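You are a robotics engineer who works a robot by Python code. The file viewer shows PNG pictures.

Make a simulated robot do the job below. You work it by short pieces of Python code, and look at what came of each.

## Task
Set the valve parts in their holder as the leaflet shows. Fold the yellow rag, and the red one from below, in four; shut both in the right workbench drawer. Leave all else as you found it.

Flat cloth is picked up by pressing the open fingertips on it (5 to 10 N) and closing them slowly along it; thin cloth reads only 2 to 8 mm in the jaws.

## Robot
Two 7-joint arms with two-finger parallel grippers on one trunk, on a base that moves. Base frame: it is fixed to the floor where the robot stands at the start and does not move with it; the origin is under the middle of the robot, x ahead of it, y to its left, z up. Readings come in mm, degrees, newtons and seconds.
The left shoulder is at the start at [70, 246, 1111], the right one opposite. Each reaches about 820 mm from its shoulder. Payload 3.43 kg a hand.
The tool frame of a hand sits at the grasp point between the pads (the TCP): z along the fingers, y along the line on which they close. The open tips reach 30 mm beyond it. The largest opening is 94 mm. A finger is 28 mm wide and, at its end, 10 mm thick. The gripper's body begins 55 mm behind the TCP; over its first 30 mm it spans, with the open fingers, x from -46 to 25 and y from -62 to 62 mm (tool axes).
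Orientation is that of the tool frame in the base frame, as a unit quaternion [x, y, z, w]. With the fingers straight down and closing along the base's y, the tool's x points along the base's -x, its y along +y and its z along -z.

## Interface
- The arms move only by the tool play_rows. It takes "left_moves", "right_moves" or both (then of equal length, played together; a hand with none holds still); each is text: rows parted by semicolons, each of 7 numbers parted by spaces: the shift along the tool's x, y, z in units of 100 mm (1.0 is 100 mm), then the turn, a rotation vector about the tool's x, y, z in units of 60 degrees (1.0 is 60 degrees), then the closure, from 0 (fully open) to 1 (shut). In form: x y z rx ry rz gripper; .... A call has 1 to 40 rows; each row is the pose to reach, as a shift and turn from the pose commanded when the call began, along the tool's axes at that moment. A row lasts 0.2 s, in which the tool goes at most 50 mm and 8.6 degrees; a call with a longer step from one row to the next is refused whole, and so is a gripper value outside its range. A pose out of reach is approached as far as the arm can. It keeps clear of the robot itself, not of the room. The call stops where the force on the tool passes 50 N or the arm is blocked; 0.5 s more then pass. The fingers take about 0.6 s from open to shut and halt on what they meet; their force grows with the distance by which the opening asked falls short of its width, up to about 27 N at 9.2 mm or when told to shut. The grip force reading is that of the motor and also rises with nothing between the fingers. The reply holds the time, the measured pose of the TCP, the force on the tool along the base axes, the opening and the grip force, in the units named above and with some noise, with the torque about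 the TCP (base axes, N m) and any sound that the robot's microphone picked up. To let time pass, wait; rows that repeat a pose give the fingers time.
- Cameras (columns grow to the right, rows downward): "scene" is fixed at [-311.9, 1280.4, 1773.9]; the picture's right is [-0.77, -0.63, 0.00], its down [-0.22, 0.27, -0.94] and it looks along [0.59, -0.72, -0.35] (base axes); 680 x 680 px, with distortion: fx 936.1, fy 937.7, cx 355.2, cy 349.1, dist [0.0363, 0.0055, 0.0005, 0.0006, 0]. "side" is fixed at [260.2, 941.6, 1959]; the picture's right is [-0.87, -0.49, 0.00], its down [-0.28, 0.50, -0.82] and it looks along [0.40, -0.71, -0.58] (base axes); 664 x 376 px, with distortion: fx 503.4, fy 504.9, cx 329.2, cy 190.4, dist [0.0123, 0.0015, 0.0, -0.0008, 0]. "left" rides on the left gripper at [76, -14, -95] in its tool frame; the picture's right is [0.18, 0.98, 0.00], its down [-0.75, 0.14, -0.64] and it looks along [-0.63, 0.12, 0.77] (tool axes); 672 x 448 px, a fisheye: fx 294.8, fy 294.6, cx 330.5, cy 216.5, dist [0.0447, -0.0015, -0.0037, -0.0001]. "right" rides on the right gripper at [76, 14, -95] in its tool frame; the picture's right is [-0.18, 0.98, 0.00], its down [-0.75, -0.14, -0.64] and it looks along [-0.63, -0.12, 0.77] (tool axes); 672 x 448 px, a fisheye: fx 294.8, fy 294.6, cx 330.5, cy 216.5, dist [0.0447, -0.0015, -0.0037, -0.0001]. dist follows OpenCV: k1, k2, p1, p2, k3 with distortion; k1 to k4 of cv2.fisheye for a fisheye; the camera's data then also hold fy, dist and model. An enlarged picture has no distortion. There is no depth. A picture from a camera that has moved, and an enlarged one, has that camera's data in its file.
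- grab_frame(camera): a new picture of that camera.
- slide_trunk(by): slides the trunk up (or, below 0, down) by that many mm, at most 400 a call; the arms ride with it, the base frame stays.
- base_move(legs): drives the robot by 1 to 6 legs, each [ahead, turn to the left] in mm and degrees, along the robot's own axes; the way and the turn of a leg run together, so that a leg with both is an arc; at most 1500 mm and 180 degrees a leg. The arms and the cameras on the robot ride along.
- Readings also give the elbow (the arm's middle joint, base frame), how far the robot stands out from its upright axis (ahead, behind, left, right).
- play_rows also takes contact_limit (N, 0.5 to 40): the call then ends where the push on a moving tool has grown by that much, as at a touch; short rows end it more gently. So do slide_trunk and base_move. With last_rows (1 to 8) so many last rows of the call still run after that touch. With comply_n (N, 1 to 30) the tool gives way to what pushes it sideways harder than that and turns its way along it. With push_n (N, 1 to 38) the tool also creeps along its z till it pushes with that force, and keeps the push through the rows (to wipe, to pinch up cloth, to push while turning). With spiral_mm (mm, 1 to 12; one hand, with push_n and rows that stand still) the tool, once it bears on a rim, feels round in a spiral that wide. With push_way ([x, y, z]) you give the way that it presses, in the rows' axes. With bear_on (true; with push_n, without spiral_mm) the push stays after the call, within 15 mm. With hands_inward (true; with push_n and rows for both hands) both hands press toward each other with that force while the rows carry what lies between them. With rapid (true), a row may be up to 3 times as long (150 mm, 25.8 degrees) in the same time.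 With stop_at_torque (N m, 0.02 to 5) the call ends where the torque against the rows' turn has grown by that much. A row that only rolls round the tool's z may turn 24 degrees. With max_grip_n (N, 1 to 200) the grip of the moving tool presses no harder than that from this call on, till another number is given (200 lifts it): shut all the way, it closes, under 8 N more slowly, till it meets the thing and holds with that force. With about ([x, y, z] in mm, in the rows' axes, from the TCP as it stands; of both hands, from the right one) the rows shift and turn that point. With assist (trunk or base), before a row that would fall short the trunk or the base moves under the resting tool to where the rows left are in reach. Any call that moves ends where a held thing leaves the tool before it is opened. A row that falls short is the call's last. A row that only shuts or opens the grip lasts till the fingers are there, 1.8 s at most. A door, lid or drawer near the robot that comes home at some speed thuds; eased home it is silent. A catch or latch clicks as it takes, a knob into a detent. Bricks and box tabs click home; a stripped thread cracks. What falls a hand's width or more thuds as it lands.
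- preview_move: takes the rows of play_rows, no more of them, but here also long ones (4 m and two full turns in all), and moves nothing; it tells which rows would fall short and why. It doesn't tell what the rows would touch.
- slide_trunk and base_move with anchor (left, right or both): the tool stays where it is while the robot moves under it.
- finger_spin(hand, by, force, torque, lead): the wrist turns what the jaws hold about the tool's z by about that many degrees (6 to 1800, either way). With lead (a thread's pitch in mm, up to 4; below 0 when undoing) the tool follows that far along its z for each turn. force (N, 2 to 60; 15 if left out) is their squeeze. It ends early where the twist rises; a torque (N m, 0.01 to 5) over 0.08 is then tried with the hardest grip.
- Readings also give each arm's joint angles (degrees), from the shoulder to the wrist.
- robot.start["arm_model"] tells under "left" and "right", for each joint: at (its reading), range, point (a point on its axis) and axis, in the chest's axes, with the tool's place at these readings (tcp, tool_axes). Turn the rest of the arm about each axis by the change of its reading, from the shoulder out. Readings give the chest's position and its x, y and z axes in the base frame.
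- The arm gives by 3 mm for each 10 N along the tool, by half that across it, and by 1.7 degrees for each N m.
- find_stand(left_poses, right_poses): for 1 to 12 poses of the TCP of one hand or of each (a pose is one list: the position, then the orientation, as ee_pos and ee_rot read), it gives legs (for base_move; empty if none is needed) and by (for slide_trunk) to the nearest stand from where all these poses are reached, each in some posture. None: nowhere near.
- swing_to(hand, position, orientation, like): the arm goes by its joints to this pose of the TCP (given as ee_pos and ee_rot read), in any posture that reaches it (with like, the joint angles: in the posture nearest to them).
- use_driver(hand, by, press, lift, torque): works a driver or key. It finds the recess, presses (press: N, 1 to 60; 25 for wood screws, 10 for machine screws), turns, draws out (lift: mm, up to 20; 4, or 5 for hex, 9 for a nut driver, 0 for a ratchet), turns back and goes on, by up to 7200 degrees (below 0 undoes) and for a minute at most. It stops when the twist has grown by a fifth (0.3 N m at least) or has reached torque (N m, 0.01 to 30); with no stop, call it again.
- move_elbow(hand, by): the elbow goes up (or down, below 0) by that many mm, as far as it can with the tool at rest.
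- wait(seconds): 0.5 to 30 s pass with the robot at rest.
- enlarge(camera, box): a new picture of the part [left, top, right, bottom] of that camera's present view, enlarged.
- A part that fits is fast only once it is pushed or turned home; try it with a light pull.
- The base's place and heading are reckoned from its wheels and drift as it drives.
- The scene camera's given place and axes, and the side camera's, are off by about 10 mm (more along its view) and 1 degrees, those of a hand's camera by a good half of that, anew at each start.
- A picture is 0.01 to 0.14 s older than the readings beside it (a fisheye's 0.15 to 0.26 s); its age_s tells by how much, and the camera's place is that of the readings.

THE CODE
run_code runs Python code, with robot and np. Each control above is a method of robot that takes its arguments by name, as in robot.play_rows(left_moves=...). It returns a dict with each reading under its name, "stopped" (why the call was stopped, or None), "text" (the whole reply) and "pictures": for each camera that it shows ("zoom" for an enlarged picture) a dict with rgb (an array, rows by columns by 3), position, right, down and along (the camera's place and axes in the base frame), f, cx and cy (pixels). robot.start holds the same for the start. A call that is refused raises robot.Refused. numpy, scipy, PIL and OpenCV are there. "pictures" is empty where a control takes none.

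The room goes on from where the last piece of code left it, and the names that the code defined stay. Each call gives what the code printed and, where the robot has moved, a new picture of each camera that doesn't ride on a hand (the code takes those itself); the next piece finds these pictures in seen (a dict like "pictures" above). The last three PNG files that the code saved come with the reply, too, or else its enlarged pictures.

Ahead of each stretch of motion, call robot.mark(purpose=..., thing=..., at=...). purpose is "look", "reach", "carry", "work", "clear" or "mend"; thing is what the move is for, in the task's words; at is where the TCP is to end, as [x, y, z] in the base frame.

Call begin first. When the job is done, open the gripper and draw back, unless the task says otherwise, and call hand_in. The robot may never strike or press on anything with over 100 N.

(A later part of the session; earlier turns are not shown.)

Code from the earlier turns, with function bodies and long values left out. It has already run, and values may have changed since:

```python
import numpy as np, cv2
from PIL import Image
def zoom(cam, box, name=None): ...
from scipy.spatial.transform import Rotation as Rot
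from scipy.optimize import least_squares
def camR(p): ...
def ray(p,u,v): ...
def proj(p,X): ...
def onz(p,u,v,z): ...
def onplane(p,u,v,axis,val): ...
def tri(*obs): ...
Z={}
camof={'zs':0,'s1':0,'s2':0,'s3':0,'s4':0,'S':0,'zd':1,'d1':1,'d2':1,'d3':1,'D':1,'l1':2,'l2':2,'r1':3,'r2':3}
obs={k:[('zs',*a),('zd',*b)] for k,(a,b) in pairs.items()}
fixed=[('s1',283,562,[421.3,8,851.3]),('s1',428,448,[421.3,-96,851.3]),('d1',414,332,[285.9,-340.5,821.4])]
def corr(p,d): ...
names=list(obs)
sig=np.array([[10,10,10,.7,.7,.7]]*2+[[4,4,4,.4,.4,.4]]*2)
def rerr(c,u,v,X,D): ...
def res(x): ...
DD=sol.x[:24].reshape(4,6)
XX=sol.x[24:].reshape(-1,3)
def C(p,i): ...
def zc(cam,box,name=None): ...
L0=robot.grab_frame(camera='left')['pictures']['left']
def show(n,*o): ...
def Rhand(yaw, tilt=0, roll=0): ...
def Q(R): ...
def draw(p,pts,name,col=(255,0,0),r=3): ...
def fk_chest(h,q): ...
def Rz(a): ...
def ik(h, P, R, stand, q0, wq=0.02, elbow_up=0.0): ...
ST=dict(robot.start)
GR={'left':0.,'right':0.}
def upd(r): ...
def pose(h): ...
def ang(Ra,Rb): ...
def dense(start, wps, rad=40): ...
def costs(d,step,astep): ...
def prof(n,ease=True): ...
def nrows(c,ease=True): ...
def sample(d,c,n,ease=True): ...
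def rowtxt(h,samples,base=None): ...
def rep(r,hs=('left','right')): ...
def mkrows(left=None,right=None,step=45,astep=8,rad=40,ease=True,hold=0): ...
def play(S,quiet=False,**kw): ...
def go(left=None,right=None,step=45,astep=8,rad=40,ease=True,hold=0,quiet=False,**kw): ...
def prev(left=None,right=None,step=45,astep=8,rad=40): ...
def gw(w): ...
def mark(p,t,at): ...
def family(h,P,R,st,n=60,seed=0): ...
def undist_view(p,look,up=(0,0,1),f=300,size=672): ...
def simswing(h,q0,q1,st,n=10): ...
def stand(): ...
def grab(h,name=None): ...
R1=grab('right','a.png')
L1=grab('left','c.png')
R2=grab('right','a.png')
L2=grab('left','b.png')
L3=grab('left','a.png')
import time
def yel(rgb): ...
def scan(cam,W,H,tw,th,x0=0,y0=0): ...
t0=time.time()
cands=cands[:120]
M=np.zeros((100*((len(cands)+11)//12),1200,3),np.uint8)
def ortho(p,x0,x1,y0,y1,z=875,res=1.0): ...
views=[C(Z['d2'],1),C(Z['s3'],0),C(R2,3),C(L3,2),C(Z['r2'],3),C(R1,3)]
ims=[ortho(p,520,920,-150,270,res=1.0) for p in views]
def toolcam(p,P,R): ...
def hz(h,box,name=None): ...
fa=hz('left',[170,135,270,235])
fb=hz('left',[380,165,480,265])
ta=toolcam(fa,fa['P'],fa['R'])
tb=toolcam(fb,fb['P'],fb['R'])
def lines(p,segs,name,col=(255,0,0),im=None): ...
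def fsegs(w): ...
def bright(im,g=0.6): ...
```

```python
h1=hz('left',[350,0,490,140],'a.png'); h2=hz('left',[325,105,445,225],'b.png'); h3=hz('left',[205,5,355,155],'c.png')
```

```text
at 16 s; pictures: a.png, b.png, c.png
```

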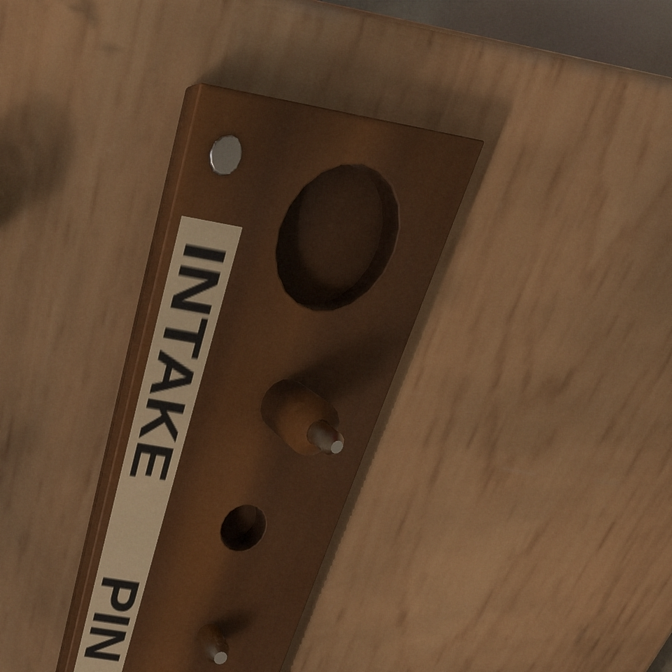

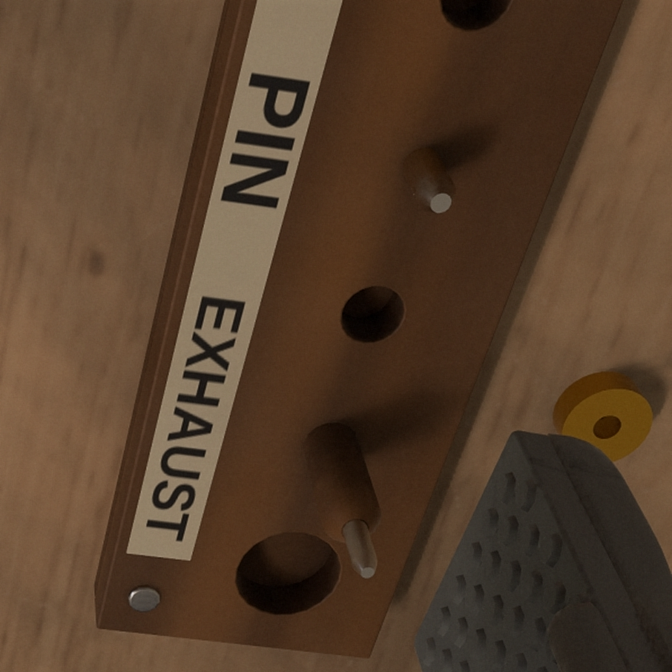

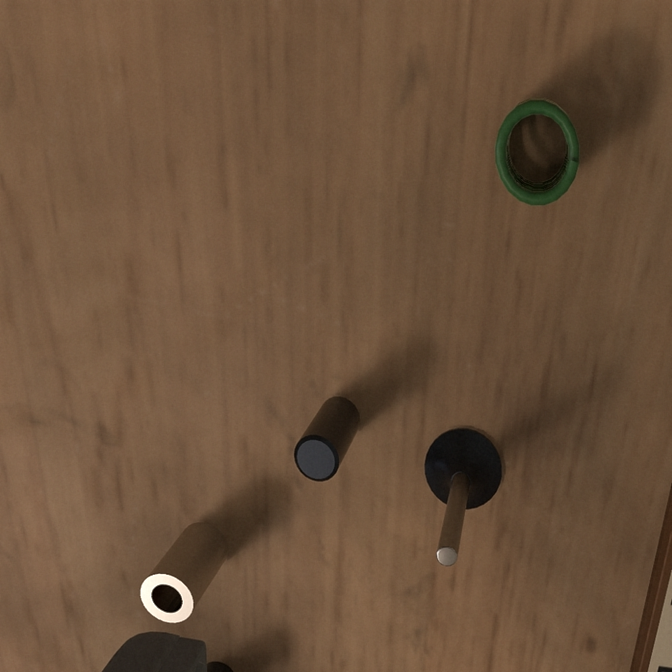

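```python
np.set_printoptions(precision=4)
for i in range(4):
    r=robot.grab_frame(camera='left'); p=r['pictures']['left']; print(p['position'],p['along'],p['right'],[k for k in r if k not in('pictures','text')], r['text'][:200])
print(h1['position'],h2['position'],fa['position'],L3['position'])
print(ST['left_ee_pos'],ST['left_ee_rot'],ST['left_joint angles'])
for p in (L0,L1,L2,L3): print(p['position'])
r=robot.preview_move(left_moves='0 0 0 0 0 0 0'); print({k:v for k,v in r.items() if k!='pictures'})
np.set_printoptions(precision=1)
```

```text
[ 888.3  381.  1194.3] [ 0.0663 -0.6368 -0.7681] [ 0.9945  0.1047 -0.001 ] ['stopped', 'taken'] taken
[ 888.3  381.  1194.3] [ 0.0663 -0.6368 -0.7681] [ 0.9945  0.1047 -0.001 ] ['stopped', 'taken'] taken
[ 888.3  381.  1194.3] [ 0.0663 -0.6368 -0.7681] [ 0.9945  0.1047 -0.001 ] ['stopped', 'taken'] taken
[ 888.3  381.  1194.3] [ 0.0663 -0.6368 -0.7681] [ 0.9945  0.1047 -0.001 ] ['stopped', 'taken'] taken
[ 888.3  381.  1194.3] [ 888.3  381.  1194.3] [ 888.3  381.  1194.3] [ 888.3  381.  1194.3]
[897.7, 304.8, 1099.8] [0.734, 0.679, -0.001, -0.001] [79.9, 130.4, 106.7, 120.2, -41.1, -116.0, -7.3]
[343.9 -64.3 975.7]
[-345.3  517.4 1194.4]
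[ 267.   814.3 1194.5]
[ 888.3  381.  1194.3]
{'stopped': None, 'text': 'every row is in reach', 'every row is in reach': ''}
at 16 s; pictures: scene, side
```

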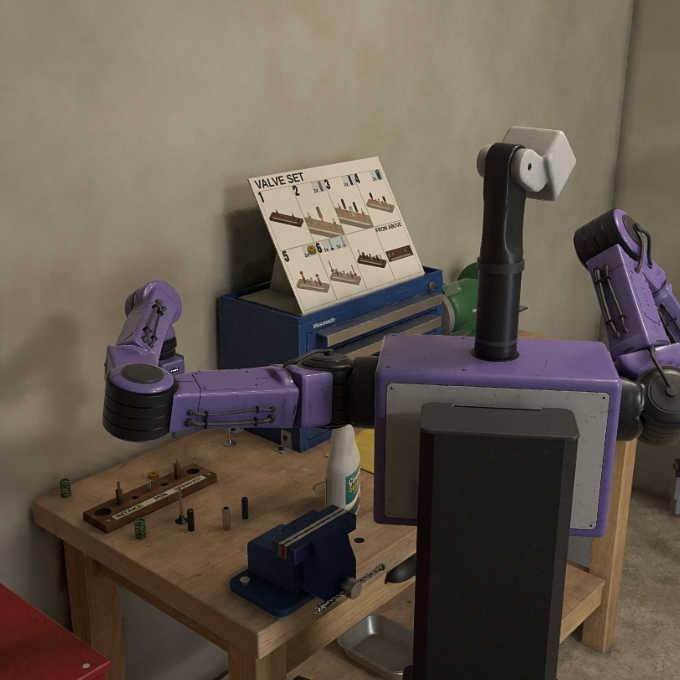

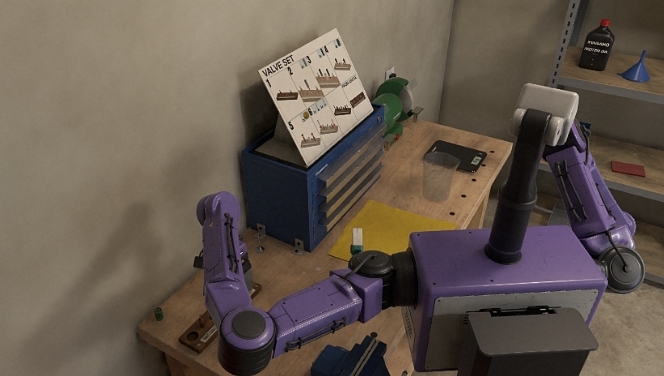

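```python
def nomR(h):
    s=1 if h=='left' else -1
    a=np.array([-0.6304,s*0.118,0.7672]); a/=np.linalg.norm(a); r=np.array([a[1],-a[0],0]); r/=np.linalg.norm(r); return np.array([r,np.cross(a,r),a])
NP={'left':np.array([76.3,-14.2,-95.]),'right':np.array([76.3,14.2,-95.])}
def campose(p,h):
    R=camR(p).T@nomR(h); return np.array(p['position'])-R@NP[h],R
HE={'left':np.zeros(6),'right':np.zeros(6)}
def fixh(p,h,d=None):
    d=HE[h] if d is None else d
    P,R=campose(p,h); q=dict(p); q['position']=P+R@(NP[h]+d[:3]); M=R@Rot.from_rotvec(np.radians(d[3:])).as_matrix()@nomR(h).T
    q['right'],q['down'],q['along']=M[:,0],M[:,1],M[:,2]; q['P'],q['R']=P,R; return q
def xf(p,T):  # picture pose from the odometry frame to the start frame
    R=Rot.from_rotvec(np.radians(T[3:])).as_matrix(); c=np.array([900,250,875.]); q=dict(p); q['position']=R@(np.array(p['position'])-c)+c+T[:3]
    for k in ('right','down','along'): q[k]=R@np.array(p[k])
    return q
def w2o(X,T):
    R=Rot.from_rotvec(np.radians(T[3:])).as_matrix(); c=np.array([900,250,875.]); return (np.array(X)-c-T[:3])@R+c
PIC={k:(Z[k],['scene','side','left','right'][camof[k]],0) for k in camof}
PIC.update({'h1':(h1,'left',1),'h2':(h2,'left',1),'h3':(h3,'left',1),'fa':(fa,'left',1),'fb':(fb,'left',1),'L3':(L3,'left',1)})
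PIC['s6']=(zoom('scene',[100,430,230,560]),'scene',0)
OBS={k:list(v) for k,v in obs.items()}
def add(n,*o): OBS.setdefault(n,[]).extend(o)
add('screwL',('h1',226,154),('s6',44,472)); add('screwR',('h2',144,600),('s6',568,231))
add('holeL',('h1',337,238)); add('holeR',('h2',288,573),('s6',485,217))
add('pinL tip',('h1',337,446),('s6',95,268)); add('pinR tip',('h2',368,572),('s6',400,138)); add('mid tip',('h1',220,658),('h2',441,202),('s6',257,274))
add('rodholeL',('h1',243,528),('s6',184,353),('zd',289,244)); add('rodholeR',('h2',373,314),('s6',335,285),('zd',327,206))
add('ret',('h2',607,427),('s6',277,228)); add('tube top',('h3',167,598),('s6',657,409)); add('rodA top',('h3',316,459),('s6',471,418)); add('valveD top',('h3',447,556),('s6',415,295)); add('spring2 top',('h3',538,152),('s6',208,474))
add('lab1',('h1',181,216),('s6',84,467)); add('lab2',('h1',242,227),('s6',62,451)); add('lab3',('h2',127,553),('s6',555,250)); add('lab4',('h2',190,560),('s6',530,238))
add('hc1',('h1',201,84),('s6',33,497)); add('hc3',('h2',98,627),('s6',609,231)); add('hc4',('h2',370,656),('s6',486,174))
add('dog0',('L3',111,194)); add('spring1 top',('L3',540,80)); add('valveS base',('L3',392,277))
TOOLPTS=[('fa',429,127,[14,-47,30]),('fa',438,403,[-14,-47,30]),('fb',264,117,[14,47,30]),('fb',147,368,[-14,47,30])]
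FR={1:np.zeros(6)}
def solve(verbose=True):
    global DD,PT
    nm=list(OBS); fr=sorted(FR)
    def pic(k,D,E,T):
        p,c,f=PIC[k]
        if c in('scene','side'): return corr(p,D[0 if c=='scene' else 1])
        q=fixh(p,c,E[0 if c=='left' else 1]); return q if f==0 else xf(q,T[fr.index(f)])
    def unpack(x): return x[:12].reshape(2,6),x[12:24].reshape(2,6),x[24:24+6*len(fr)].reshape(-1,6),x[24+6*len(fr):]
    loc={}
    for n in nm:
        for k,u,v in OBS[n]: o,d=ray(PIC[k][0],u,v); loc[(k,u,v)]=camR(PIC[k][0])@d
    for k,u,v,P in TOOLPTS+fixed: o,d=ray(PIC[k][0],u,v); loc[(k,u,v)]=camR(PIC[k][0])@d
    def sg(k):
        p,c,f=PIC[k]
        if c in('scene','side'): return max(1.0/p['f'],0.00025)
        return max(1.2/p['f'],0.0012) if f else 0.003
    def res(x,full=False):
        D,E,T,fg=unpack(x); cams={}
        for k in PIC: q=pic(k,D,E,T); cams[k]=(np.array(q['position']),np.array([q['right'],q['down'],q['along']]),q)
        r=[(D/sig[:2]).ravel(),(E/sig[2:]).ravel(),(T/[30,30,1.5,.12,.12,3]).ravel(),fg/[.7,.7,.5]]; X={}; er={}
        for n in nm:
            A=np.eye(3)*1e-9;b=np.zeros(3);rs=[]
            for k,u,v in OBS[n]:
                o,M,_=cams[k]; d=M.T@loc[(k,u,v)]; s=sg(k)*np.linalg.norm(PT0.get(n,np.array([950,270,900.]))-o); W=(np.eye(3)-np.outer(d,d))/s**2; A=A+W; b=b+W@o; rs.append((o,d,s))
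            X[n]=np.linalg.solve(A,b); e=[np.cross(X[n]-o,d) for o,d,s in rs]; er[n]=[round(float(np.linalg.norm(v)),1) for v in e]
            r+= [v/s[2] for v,s in zip(e,rs)]
        for k,u,v,P in fixed:
            o,M,_=cams[k]; r.append(np.cross(np.array(P)-o,M.T@loc[(k,u,v)])/2)
        et=[]
        for k,u,v,P in TOOLPTS:
            p,c,f=PIC[k]; q=fixh(p,c,E[0 if c=='left' else 1]); Pt=np.array(P,float); Pt=Pt+np.array([np.sign(Pt[0])*fg[0],np.sign(Pt[1])*fg[2],fg[1]])
            e=np.cross(q['P']+q['R']@Pt-q['position'],camR(q).T@loc[(k,u,v)]); r.append(e/0.3); et.append(np.linalg.norm(e))
        zz=np.array([X[n][2] for n in ('dog0','dog1','dog3','dog4','dog5','bFLt','bFRt')]); r.append((zz-zz.mean())/1.0)
        zz=np.array([X[n][2] for n in ('holeL','holeR','rodholeL','rodholeR','hc1','hc3','hc4','lab1','lab2','lab3','lab4')]); r.append((zz-zz.mean())/0.3)
        return (X,er,et) if full else np.concatenate(r)
    x0=np.r_[DD[:2].ravel(),HE['left'],HE['right'],np.concatenate([FR[f] for f in fr]),0,0,0]
    s=least_squares(res,x0,loss='soft_l1',max_nfev=40); D,E,T,fg=unpack(s.x)
    DD=np.vstack([D,DD[2:]]); HE['left'],HE['right']=E[0].copy(),E[1].copy()
    for f,t in zip(fr,T): FR[f]=t.copy()
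    PT,er,et=res(s.x,True); PT0.update(PT)
    print('cost',s.cost,'fixed',np.round(D,2).tolist(),'\nHE',np.round(E,2).tolist(),'\nT',np.round(T,2).tolist(),'finger',np.round(fg,2).tolist(),np.round(et,2).tolist())
    if verbose:
        for n in nm: print(n,w2o(PT[n],FR[fr[-1]]),er[n])
PT0={n:XX[i] for i,n in enumerate(names)}
t0=time.time(); solve(); print(time.time()-t0)
```

```text
cost 30.948433374667417 fixed [[2.85, -1.07, -6.68, -0.65, -0.07, -0.71], [3.25, 8.7, 0.67, 0.16, -0.44, -0.12]] 
HE [[4.21, 0.42, 2.61, -0.37, 0.24, -0.52], [-7.11, 0.24, -1.47, 0.35, -0.19, -0.73]] 
T [[10.76, 2.56, -0.3, 0.02, -0.01, 0.01]] finger [-0.32, -0.2, 0.16] [0.01, 0.23, 0.05, 0.22]
spring1 top [1116.7  365.8  911.9] [0.2, 0.3, 0.3]
spring2 top [889.8 371.3 909.9] [0.6, 1.2, 0.3, 0.3]
ret [1049.8  209.2  885. ] [0.2, 1.4, 0.3, 0.3]
pinL tip [987.  339.  941.9] [0.8, 2.0, 0.2, 0.1]
pinR tip [982.7 201.9 941.9] [0.7, 0.7, 0.7, 0.0, 0.2]
mid tip [984.5 270.9 912.8] [0.4, 1.4, 0.2, 0.1, 0.3]
holeL [988.  377.7 894.6] [0.5, 0.5, 0.1]
holeR [980.7 164.9 894.8] [0.2, 0.5, 0.0, 0.1]
tube top [792.2 254.5 918.6] [0.3, 0.9, 0.1, 0.1]
rodA top [837.4 299.  918.1] [0.5, 0.3, 0.0, 0.2]
rodB top [791.  208.3 919.1] [0.1, 0.2]
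valveD top [875.5 288.2 948.3] [0.7, 1.4, 0.1, 0.2]
valveS top [1039.7    7.7  949.7] [0.1, 0.2]
valveS base [1040.1    7.7  880.2] [0.1, 0.3, 0.6]
screwL [954.5 390.6 895.3] [0.4, 0.8, 0.0, 0.2]
screwR [946.3 153.4 895.6] [0.8, 0.7, 0.2, 0.4]
yFL [515.2 -92.8 881.3] [0.2, 0.8, 0.1]
yFR [ 526.6 -419.9  880.8] [0.2, 1.0]
yBL [840.5 -79.2 880. ] [0.3, 1.4]
yBR [ 851.  -406.5  879.2] [0.6, 2.6]
dog3 [ 560.9 -468.2  877.8] [0.2, 0.6]
dog4 [ 557.1 -587.8  878.7] [0.3, 0.8]
dog5 [ 554.1 -711.1  877. ] [0.3, 0.8]
dog1 [576.8  12.9 876.7] [0.3, 0.9, 0.5]
dog0 [580.7 133.7 877.2] [0.2, 0.6, 0.6]
bFLt [535.2 436.4 876.7] [0.0, 0.4]
bFLb [535.7 436.2 830.9] [0.1, 1.4]
bFRt [  487.  -1072.5   877.4] [1.0, 1.6]
leafTL [1063.9  -99.7 1436.6] [0.3, 0.6]
leafTR [1051.  -523.8 1435.5] [0.5, 0.9]
rodholeL [985.9 304.9 894. ] [0.2, 0.1, 0.8]
rodholeR [983.5 236.6 894.2] [0.0, 0.0, 0.2]
lab1 [947.4 378.1 894.2] [0.8, 1.0]
lab2 [962.9 377.  894.3] [0.1, 0.1]
lab3 [939.9 166.6 894.8] [0.0, 0.0]
lab4 [955.9 165.1 893.7] [0.3, 0.4]
hc1 [945.1 402.6 894.3] [0.1, 0.1]
hc3 [936.3 142.2 894.3] [0.1, 0.1]
hc4 [1008.2  139.8  894.1] [0.1, 0.2]
5.137901544570923
at 16 s; pictures: 191_zoom.png
```

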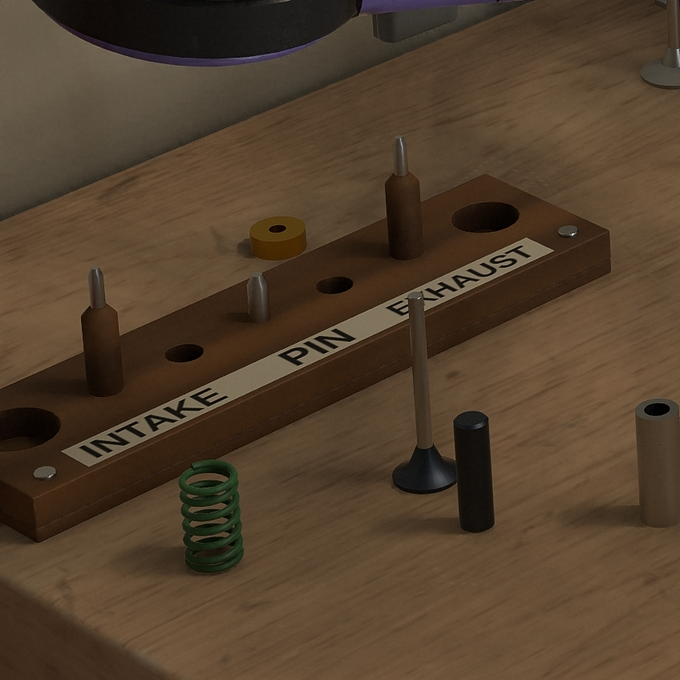

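```python
POSE={}; LAST={}
def look(h,name=None):
    p=robot.grab_frame(camera=h)['pictures'][h]; q=fixh(p,h); POSE[h]=(q['P'],q['R']); LAST[h]=q; q['raw']=p
    if name: Image.fromarray(p['rgb']).save(name)
    return q
def pose(h): return POSE[h] if h in POSE else (look(h)['P'],LAST[h]['R'])
def upd(r):
    for k,v in r.items():
        if k not in ('pictures',): ST[k]=v
    POSE.clear(); return r
def hz(h,box,name=None,g=None):
    z=robot.enlarge(camera=h,box=[float(v) for v in box])['pictures']['zoom']; q=fixh(z,h); q['raw']=z
    if name: Image.fromarray(bright(z['rgb'],g) if g else z['rgb']).save(name)
    return q
def hzat(h,X,half=40,name=None,g=None):
    pose(h); u,v=proj(LAST[h],X); u=np.clip(u,half,672-half); v=np.clip(v,half,448-half)
    return hz(h,[u-half,v-half,u+half,v+half],name,g)
def rep(r,hs=('left','right')):
    print('t',r.get('t'),'stopped:',r.get('stopped'))
    for h in hs:
        if h+'_ee_pos' in r:
            P,R=pose(h); print(' ',h,np.round(P,2).tolist(),'z',np.round(R[:,2],3).tolist(),'w',r[h+'_width'],'gf',r[h+'_grip_force'],'F',r[h+'_wrist_force'],'M',r[h+'_moment'],'elb',r[h+'_elbow'],'q',np.round(r[h+'_joint angles']))
    known=('t:','left_','right_','trunk travel','robot x','stands out','chest')
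    for l in r['text'].split('\n'):
        if l.strip() and not l.startswith(known): print('  |',l)
    print('  chest',r.get('chest position'))
def pt(n,f=1): return w2o(PT[n],FR[f])
RV=Rhand(-92)
T=pt('tube top')
w=[([T[0],T[1],1010],RV,gw(40)),([T[0],T[1],975],None)]
r=prev(left=w+[([T[0],T[1],927],None)],rad=60)
if 'every row' in r['text']:
    mark('reach','valve part: grey pin',[T[0],T[1],927])
    go(left=w,rad=60); look('left','a.png'); k1=hzat('left',T,50,'b.png')
```

```text
7 rows: every row is in reach
t 17.9 stopped: None
  left [792.23, 254.0, 975.25] z [-0.005, -0.0, -1.0] w 40.0 gf 0.1 F [-0.2, 2.0, -1.9] M [-0.32, -0.02, -0.02] elb [639.0, 542.0, 1243.0] q [ 82. 134.  82. 143. -70. -93.   2.]
  | left joints allow a turn about the tool's z of: [180.0, -180.0]
  chest [296.7, 194.9, 1221.3]
at 18 s; pictures: scene, side, a.png, b.png
```

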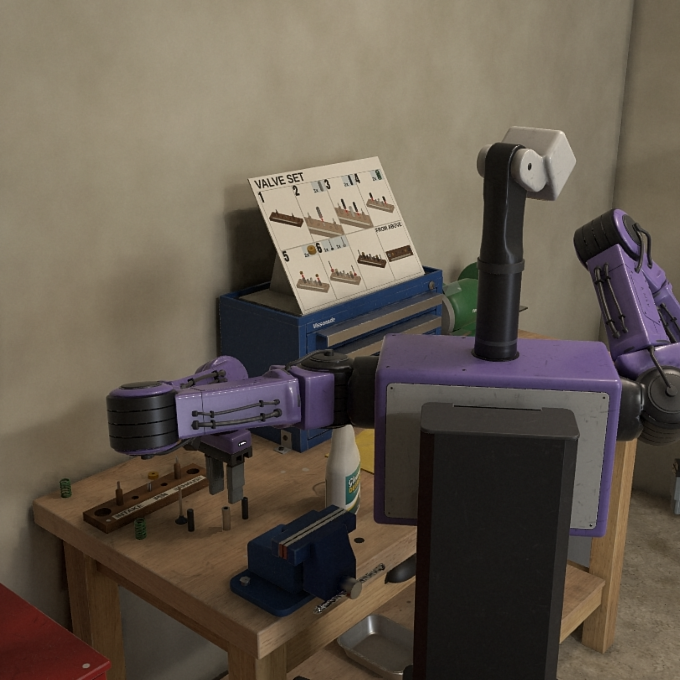

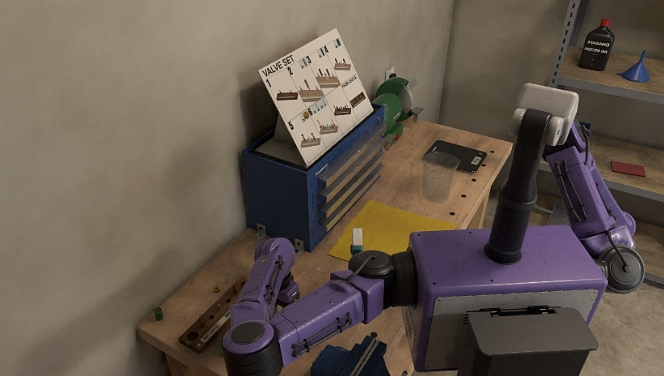

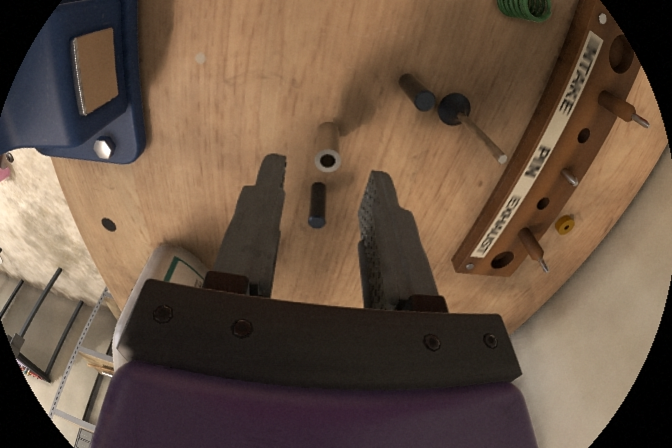

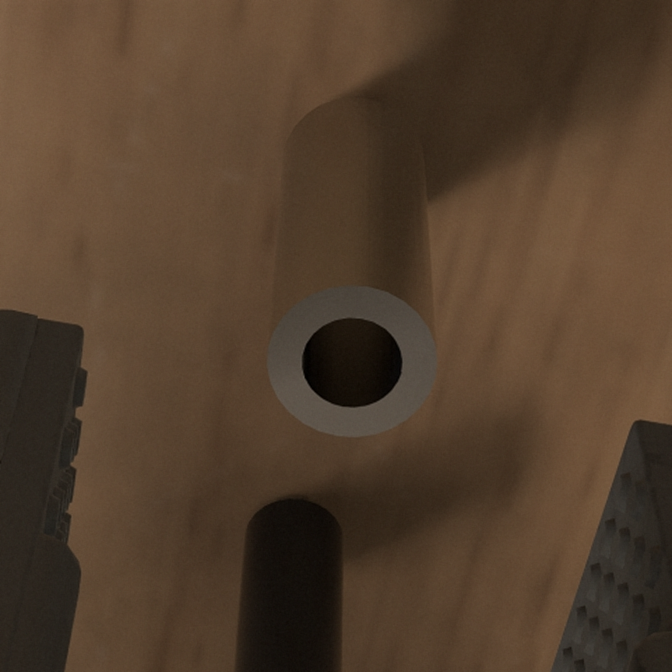

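```python
print(proj(k1,T), onz(k1,352,362,T[2]), T)
k2=hz('left',[390,65,520,175],'a.png',0.7); k3=hz('left',[440,160,600,290],'b.png',0.7); k4=hz('left',[270,150,370,250],'c.png',0.7)
for n in ['rodA top','valveD top']: print(n,proj(k2,pt(n)))
for n in ['screwR','mid tip','pinR tip','ret','lab3','lab4']: print(n,proj(k3,pt(n)))
for n in ['rodB top']: print(n,proj(k4,pt(n)))
```

```text
[337.8 349.5] [793.6 253.5 918.6] [792.2 254.5 918.6]
rodA top [150.5 296.1]
valveD top [495.5 522.9]
screwR [ 93.7 443.5]
mid tip [515.9 191. ]
pinR tip [383.4 475.3]
ret [467. 337.]
lab3 [ 93.5 413.8]
lab4 [134.7 419.4]
rodB top [298.2 472.8]
at 18 s; pictures: a.png, b.png, c.png
```

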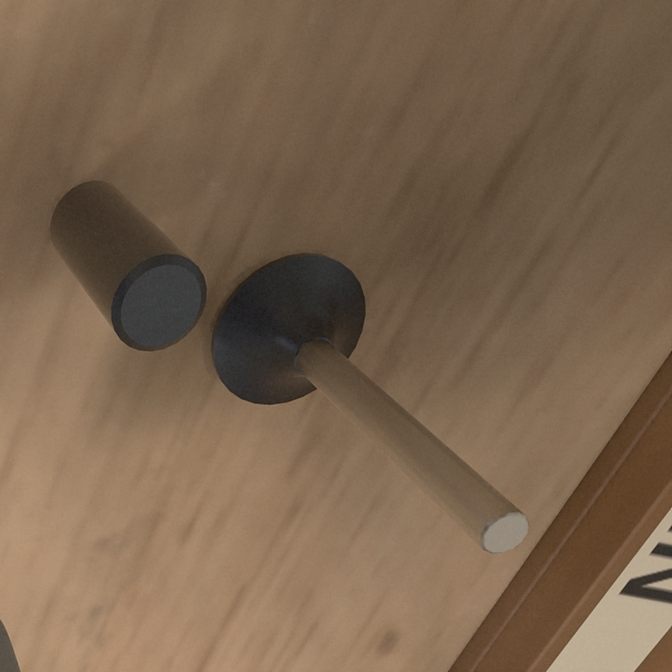

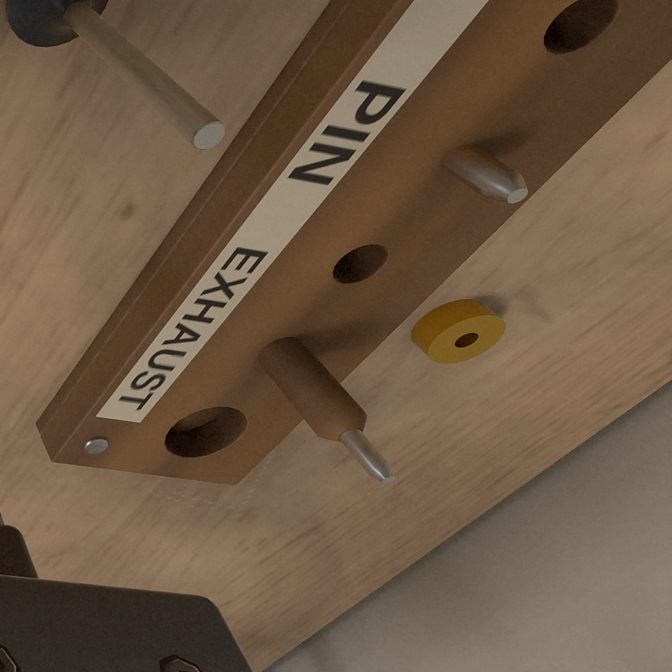

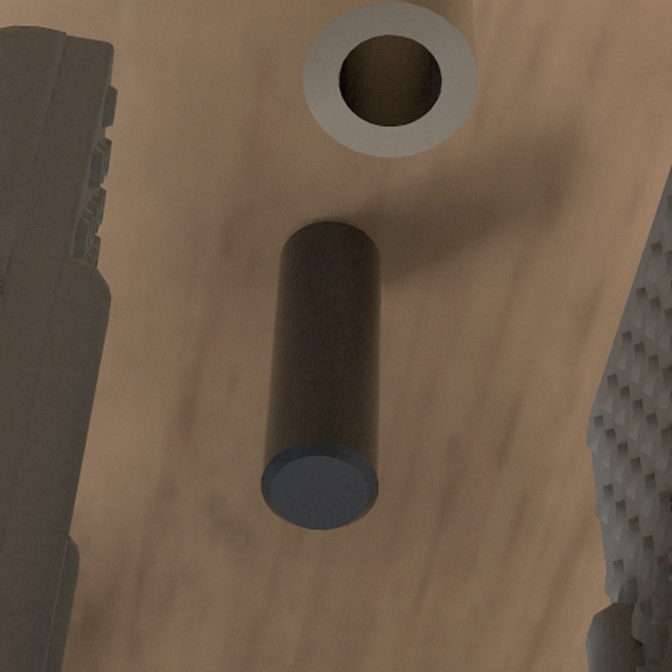

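```python
PIC.update({k:(v['raw'],'left',1) for k,v in dict(k1=k1,k2=k2,k3=k3,k4=k4).items()})
add('tube top',('k1',352,362)); add('rodA top',('k2',161,306)); add('valveD top',('k2',505,533)); add('rodB top',('k4',320,492))
add('screwR',('k3',95,445)); add('mid tip',('k3',518,195)); add('pinR tip',('k3',387,479)); add('ret',('k3',467,340)); add('lab3',('k3',96,416)); add('lab4',('k3',139,422)); add('rodholeR',('k3',360,263)); add('holeR',('k3',206,431)); add('hc3',('k3',54,461)); add('hc4',('k3',237,485))
solve(False)
for n in ['tube top','rodA top','rodB top','mid tip','rodholeL','rodholeR','pinL tip','pinR tip','holeL','holeR','ret','spring1 top','spring2 top','valveD top','valveS top','dog0','dog1']: print(n,pt(n))
k1=fixh(k1['raw'],'left'); T=onz(k1,352,362,pt('tube top')[2]); print(T, 'dia',np.linalg.norm(onz(k1,268,362,T[2])-onz(k1,437,362,T[2])),'bore',np.linalg.norm(onz(k1,302,362,T[2])-onz(k1,402,362,T[2])))
```

```text
cost 32.72153158706628 fixed [[4.18, -4.22, -9.42, -0.69, -0.06, -0.67], [2.34, 7.5, -3.1, 0.1, -0.41, -0.06]] 
HE [[4.44, -0.56, 3.0, -0.59, 0.07, -0.82], [-5.92, 0.56, -2.9, 0.33, -0.23, -0.95]] 
T [[5.78, 4.67, -0.07, 0.07, -0.0, -0.18]] finger [-0.32, -0.19, 0.15] [0.13, 0.15, 0.11, 0.19]
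tube top [793.5 254.2 920.1]
rodA top [838.3 298.6 919.7]
rodB top [793.7 206.7 919.9]
mid tip [984.7 271.3 914.4]
rodholeL [985.9 305.1 895.7]
rodholeR [984.  237.  895.8]
pinL tip [986.7 339.3 943.5]
pinR tip [983.1 202.8 943.7]
holeL [987.6 377.6 896.3]
holeR [981.7 165.5 896.3]
ret [1050.5  209.6  886.5]
spring1 top [1115.7  366.3  913.5]
spring2 top [889.9 370.8 911.4]
valveD top [876.  288.2 949.8]
valveS top [1041.     9.4  951.4]
dog0 [583.9 132.5 878.8]
dog1 [580.6  12.1 878.4]
[793.5 254.2 920.1] dia 14.910553429666813 bore 8.82278362832149
at 18 s; pictures: none, as the robot has not moved
```

```python
def grip(h,g,n=1,**kw):
    P,R=pose(h); return play({h:[(P,R,g)]*n},**kw)
go(left=[([T[0],T[1],929],RV,gw(30))],step=25)
r=grip('left',1.0)
Pg,Rg=pose('left'); g1=hzat('left',T,50,'a.png',0.7)
```

```text
t 19.0 stopped: None
  left [793.09, 253.87, 928.33] z [0.005, -0.001, -1.0] w 30.0 gf 0.0 F [-0.3, 1.8, -1.3] M [-0.28, -0.04, -0.03] elb [652.0, 538.0, 1231.0] q [ 84. 131.  71. 140. -81. -85.   1.]
  | left joints allow a turn about the tool's z of: [170.0, -170.0]
  chest [296.6, 194.6, 1221.9]
t 19.5 stopped: None
  left [793.89, 254.67, 928.34] z [0.005, -0.001, -1.0] w 13.9 gf 27.4 F [-0.1, 2.0, -1.8] M [-0.32, -0.01, -0.03] elb [651.0, 538.0, 1231.0] q [ 84. 131.  71. 140. -81. -85.   1.]
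  | left joints allow a turn about the tool's z of: [170.0, -170.0]
  chest [296.7, 194.8, 1221.9]
at 20 s; pictures: scene, side, a.png
```

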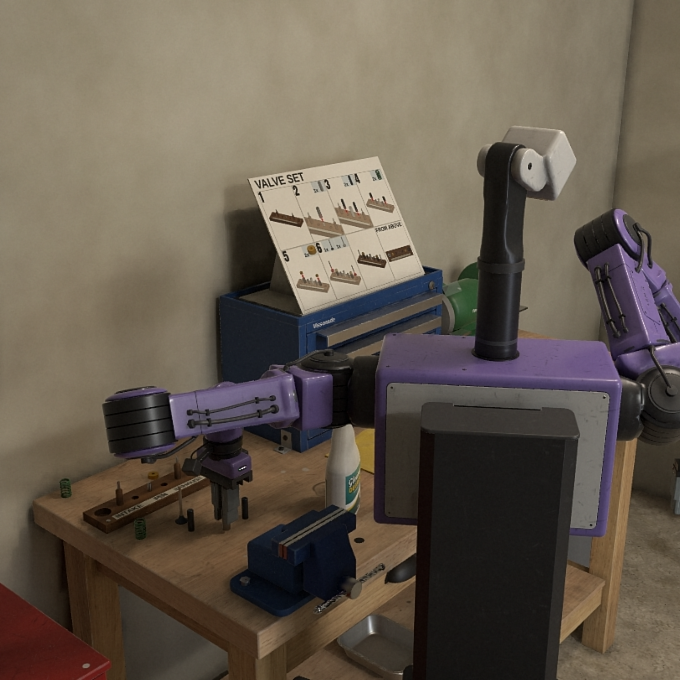

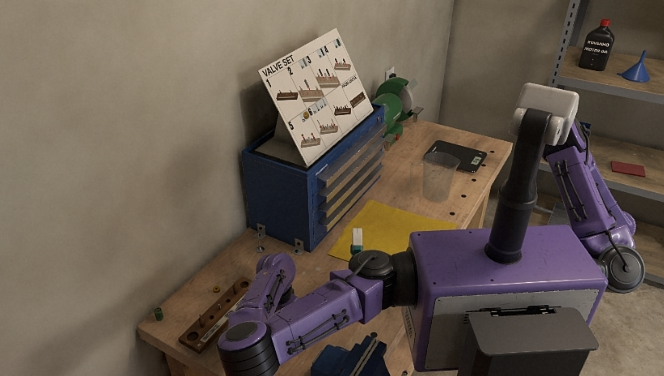

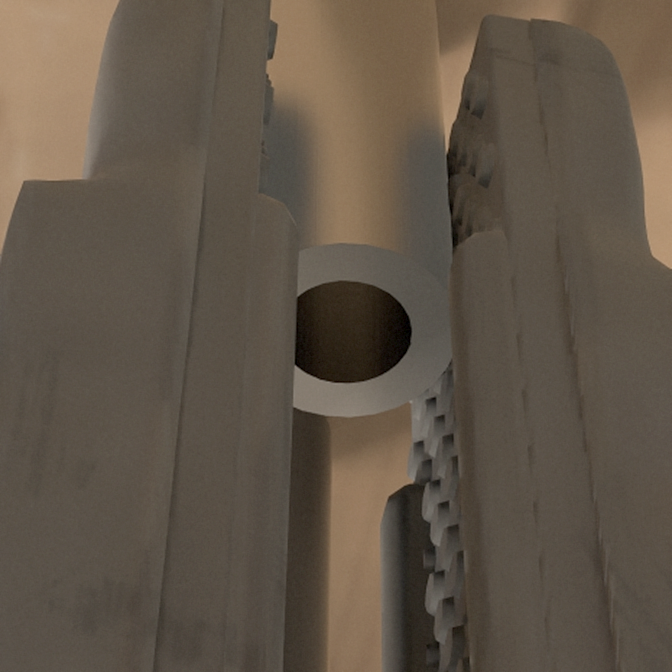

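```python
M=pt('mid tip')
mark('carry','valve part: grey pin',[M[0],M[1],946])
go(left=[([T[0],T[1],1005],RV),([M[0],M[1],1005],None),([M[0],M[1],970],None)],rad=45,hold=1)
look('left'); g2=hzat('left',M+[0,0,5],45,'a.png',0.7); s=zc('scene',[120,455,180,515],'b.png')
```

```text
t 21.8 stopped: None
  left [985.02, 271.34, 970.23] z [0.002, 0.004, -1.0] w 13.9 gf 26.7 F [-0.1, 2.1, -1.7] M [-0.33, -0.01, -0.02] elb [736.0, 486.0, 1227.0] q [ 84. 111.  84. 100. -62. -94. -18.]
  | left joints allow a turn about the tool's z of: [160.0, -190.0]
  chest [296.9, 194.9, 1221.9]
at 22 s; pictures: scene, side, a.png, b.png
```

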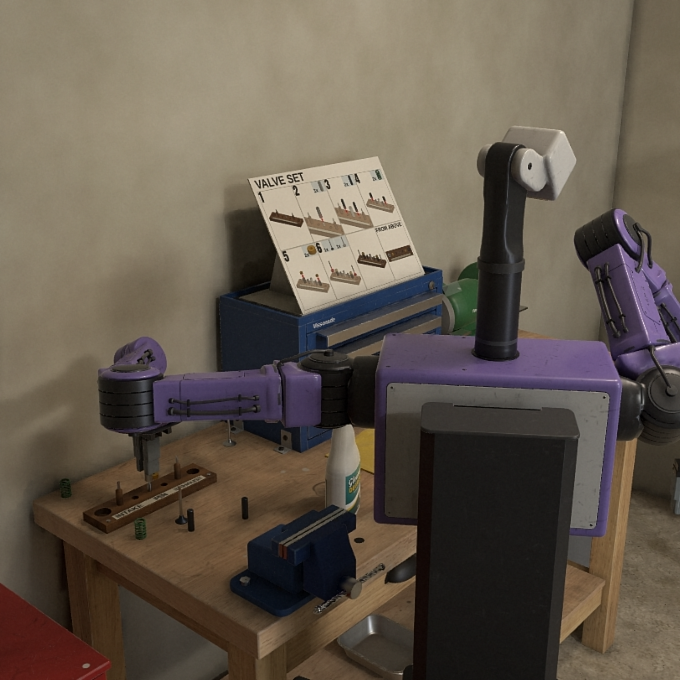

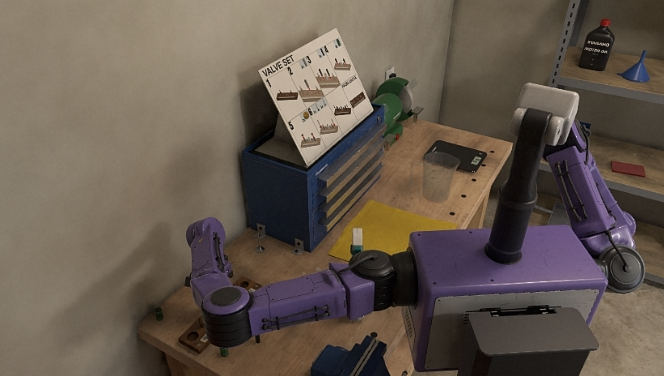

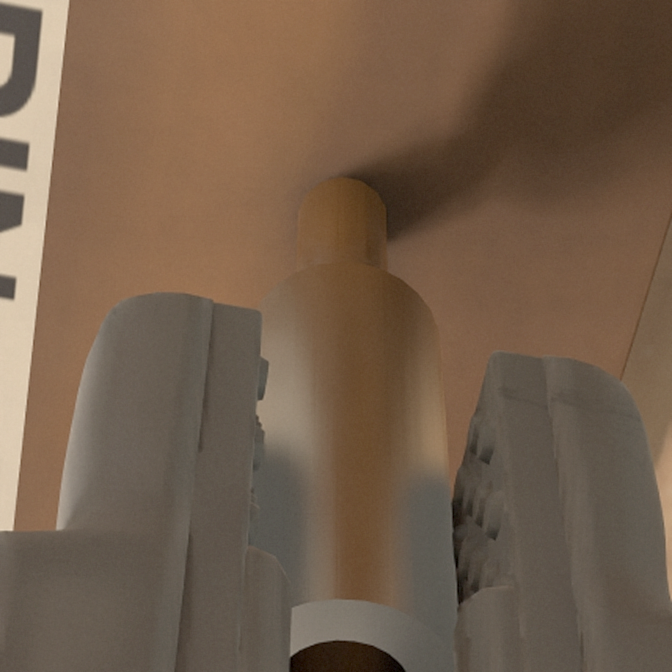

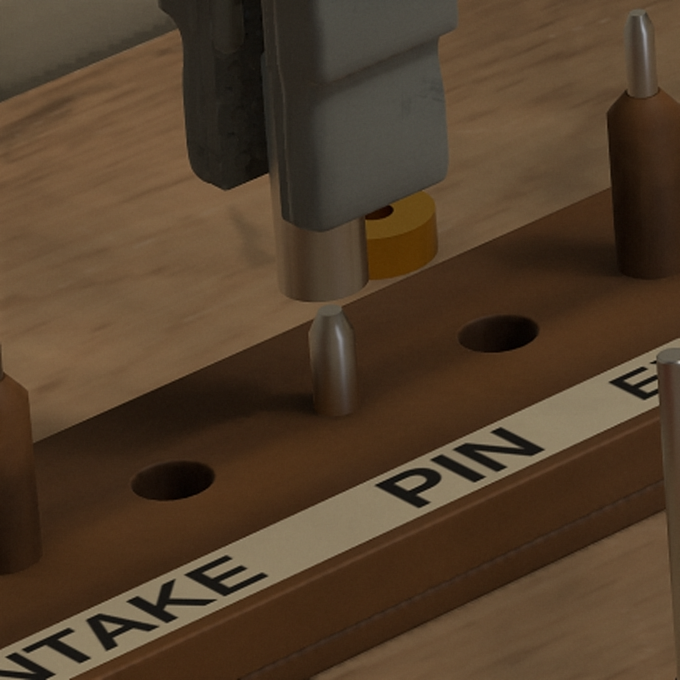

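```python
from scipy.ndimage import map_coordinates, gaussian_filter
def circ(c,r,a0=0,a1=360,n=60):
    a=np.radians(np.linspace(a0,a1,n)); return np.stack([c[0]+r*np.cos(a),c[1]+r*np.sin(a),np.full(n,c[2])],1)
def fitc(p,c,r,arcs=((0,360),),rng=2.0,fitr=0.0,sig_=1.0):
    im=np.log(p['rgb'].astype(float)+12); im=np.stack([gaussian_filter(im[...,i],sig_) for i in range(3)],0)
    px=np.linalg.norm(proj(p,np.array(c)+[1,0,0])-proj(p,c))/2+np.linalg.norm(proj(p,np.array(c)+[0,1,0])-proj(p,c))/2; d=1.5/px
    def sc(x,y,rr):
        s=0
        for a0,a1 in arcs:
            n=max(8,int((a1-a0)/6)); A=proj(p,circ([x,y,c[2]],rr-d,a0,a1,n)); B=proj(p,circ([x,y,c[2]],rr+d,a0,a1,n))
            D=np.stack([map_coordinates(im[i],A.T[::-1],order=1)-map_coordinates(im[i],B.T[::-1],order=1) for i in range(3)])
            s+=np.sqrt(np.sqrt((D**2).sum(0))).sum()
        return s
    best=(c[0],c[1],r)
    for span,stp in ((rng,0.2),(0.2,0.05)):
        g=np.arange(-span,span+1e-6,stp); rr=np.arange(-min(fitr,span),min(fitr,span)+1e-6,stp) if fitr else [0]
        best=max(((best[0]+a,best[1]+b,best[2]+e) for a in g for b in g for e in rr),key=lambda t:sc(*t))
    return np.array([best[0],best[1],c[2]]),best[2]
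def ov(p,cs,name,g=0.7):
    im=bright(p['rgb'],g).copy()
    for i,(c,r) in enumerate(cs):
        pts=proj(p,circ(c,r,n=48))
        for u in pts: cv2.circle(im,tuple(np.round(u*16).astype(int)),14,[(255,0,0),(0,255,0),(0,200,255),(255,255,0)][i%4],-1,cv2.LINE_AA,4)
    Image.fromarray(im).save(name)
ZB=878.3; ZH=896.0
P,R=pose('left'); off=Pg[2]-ZB
cb,_=fitc(g2,P+R@[0,0,off],7.5,arcs=((10,150),)); cp,rp=fitc(g2,[M[0],M[1],ZH],3.9,arcs=((0,170),),fitr=0.2)
ct,_=fitc(g2,P+R@[0,0,off-42],4.4,arcs=((30,150),))
np.set_printoptions(precision=2); print(cb,ct,cp,rp,P,M)
ov(g2,[(cb,7.5),(cp,rp),(ct,4.4)],'a.png')
```

```text
[985.06 271.43 920.19] [985.08 271.38 962.19] [985.11 270.46 896.  ] 3.8 [985.02 271.34 970.23] [984.71 271.26 914.37]
at 22 s; pictures: a.png
```

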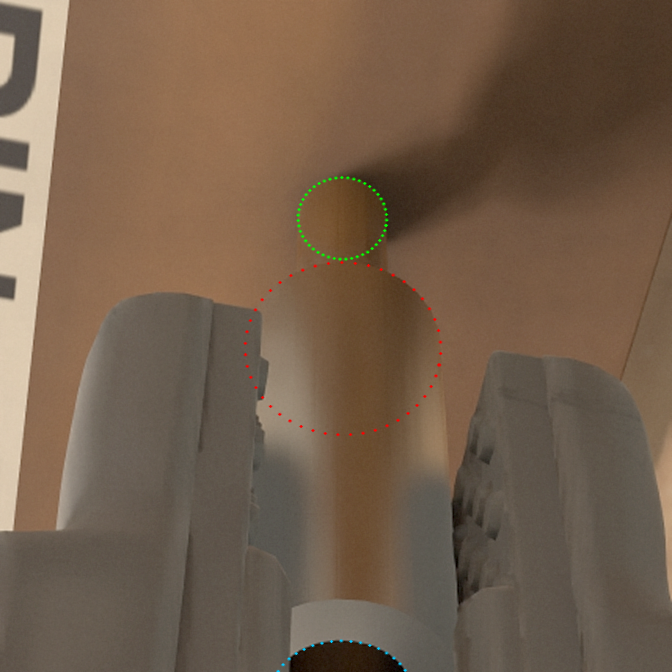

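```python
tx,ty=P[0]+(cp[0]-cb[0]),P[1]+(cp[1]-cb[1])-0.1
r=go(left=[([tx,ty,966],RV),([tx,ty,944.5],None)],step=8,rad=0,ease=False,contact_limit=5)
s=zc('scene',[120,455,180,515],'b.png')
```

```text
t 23.6 stopped: None
  left [985.07, 270.24, 946.49] z [-0.002, -0.001, -1.0] w 13.9 gf 27.8 F [0.0, 0.5, 3.3] M [0.04, -0.01, 0.0] elb [740.0, 482.0, 1224.0] q [ 84. 110.  80.  99. -64. -89. -20.]
  | left joints allow a turn about the tool's z of: [150.0, -190.0]
  chest [296.6, 194.9, 1221.9]
at 24 s; pictures: scene, side, b.png
```

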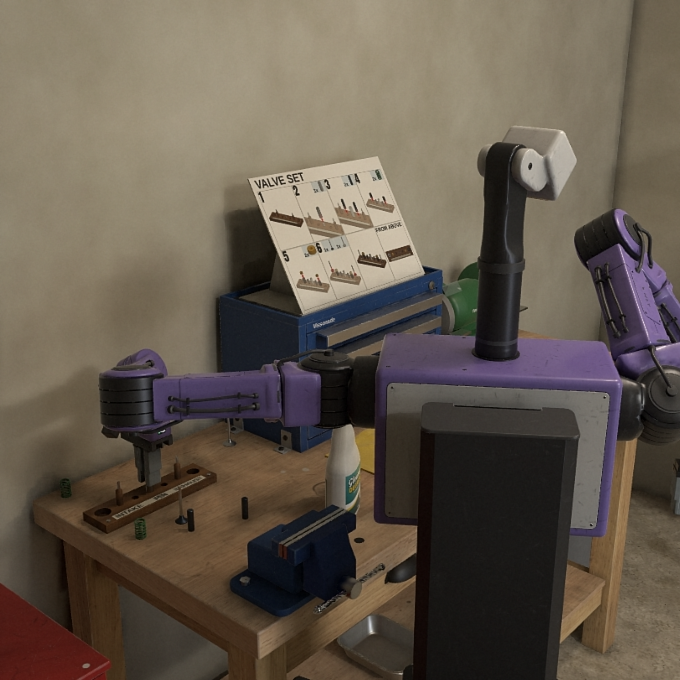

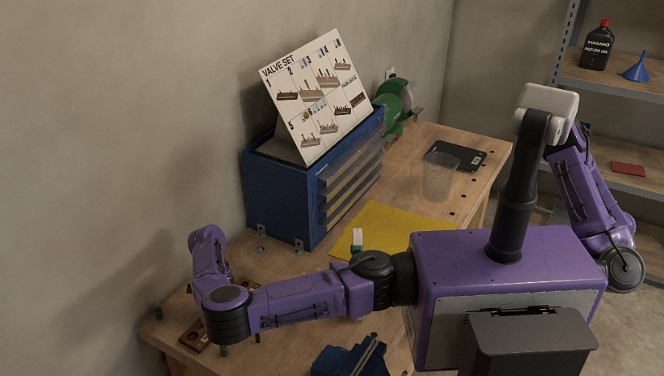

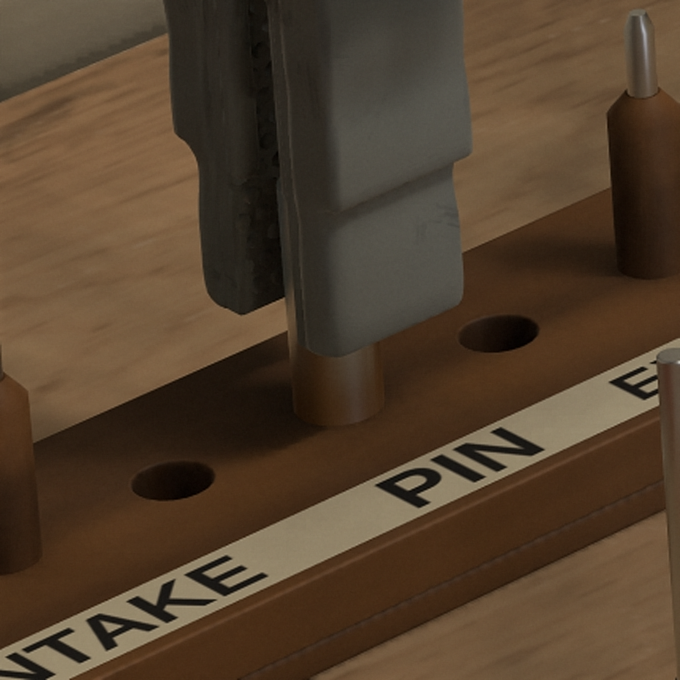

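```python
from scipy.ndimage import gaussian_filter1d, minimum_filter1d
CMD={}
def mkrows(left=None,right=None,step=45,astep=8,rad=40,ease=True,hold=0,pre=None):
    ds={}
    for h,w in (('left',left),('right',right)):
        if w is None: continue
        st=[(list(x)+[None]*4)[3] or step for x in w]
        g0=GR[h] if not pre else pre[0]
        d=dense((*pose(h),g0),[list(x)[:3] for x in w],rad)
        sp=np.repeat(st,200).astype(float)
        ds_=np.linalg.norm(np.diff(d[0],axis=0),axis=1)
        for i in range(len(sp)-2,-1,-1): sp[i]=min(sp[i],np.sqrt(sp[i+1]**2+2*14*ds_[i]))
        for i in range(1,len(sp)): sp[i]=min(sp[i],np.sqrt(sp[i-1]**2+2*14*ds_[i]))
        ds[h]=(d,costs(d,sp,astep))
    n=max(nrows(c[-1],ease) for d,c in ds.values())
    S={h:sample(d,c,n,ease) for h,(d,c) in ds.items()}
    for h in S:
        S[h]+= [S[h][-1]]*hold
        if pre: S[h]=[(*pose(h),pre[0])]*pre[1]+S[h]
    return S
def go(left=None,right=None,step=45,astep=8,rad=40,ease=True,hold=0,quiet=False,pre=None,**kw):
    return play(mkrows(left,right,step,astep,rad,ease,hold,pre),quiet,**kw)
def up(P,z): return [P[0],P[1],z]
ZB=878.2; ZH=896.2
A=pt('rodA top'); P,R=pose('left')
mark('clear','valve part: grey pin',up(P,990))
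r=go(left=[(up(P,1000),RV,None,25),(up(A,1000),None),(up(A,962),None,None,20)],pre=(gw(24),1),rad=22)
look('left'); g=hzat('left',A,55,'a.png',0.7)
c,rr=fitc(g,A,4.9,fitr=0.3); print(c,rr,A); ov(g,[(c,rr)],'a.png')
```

```text
t 26.4 stopped: None
  left [837.93, 298.57, 960.28] z [-0.001, -0.001, -1.0] w 23.9 gf 0.0 F [-0.2, 0.0, 0.0] M [0.01, -0.04, -0.01] elb [627.0, 547.0, 1231.0] q [ 84. 136.  80. 133. -70. -92. -11.]
  | left joints allow a turn about the tool's z of: [170.0, -190.0]
  chest [296.7, 194.9, 1218.1]
[839.1  299.19 919.69] 5.4 [838.3  298.59 919.69]
at 26 s; pictures: scene, side, a.png
```

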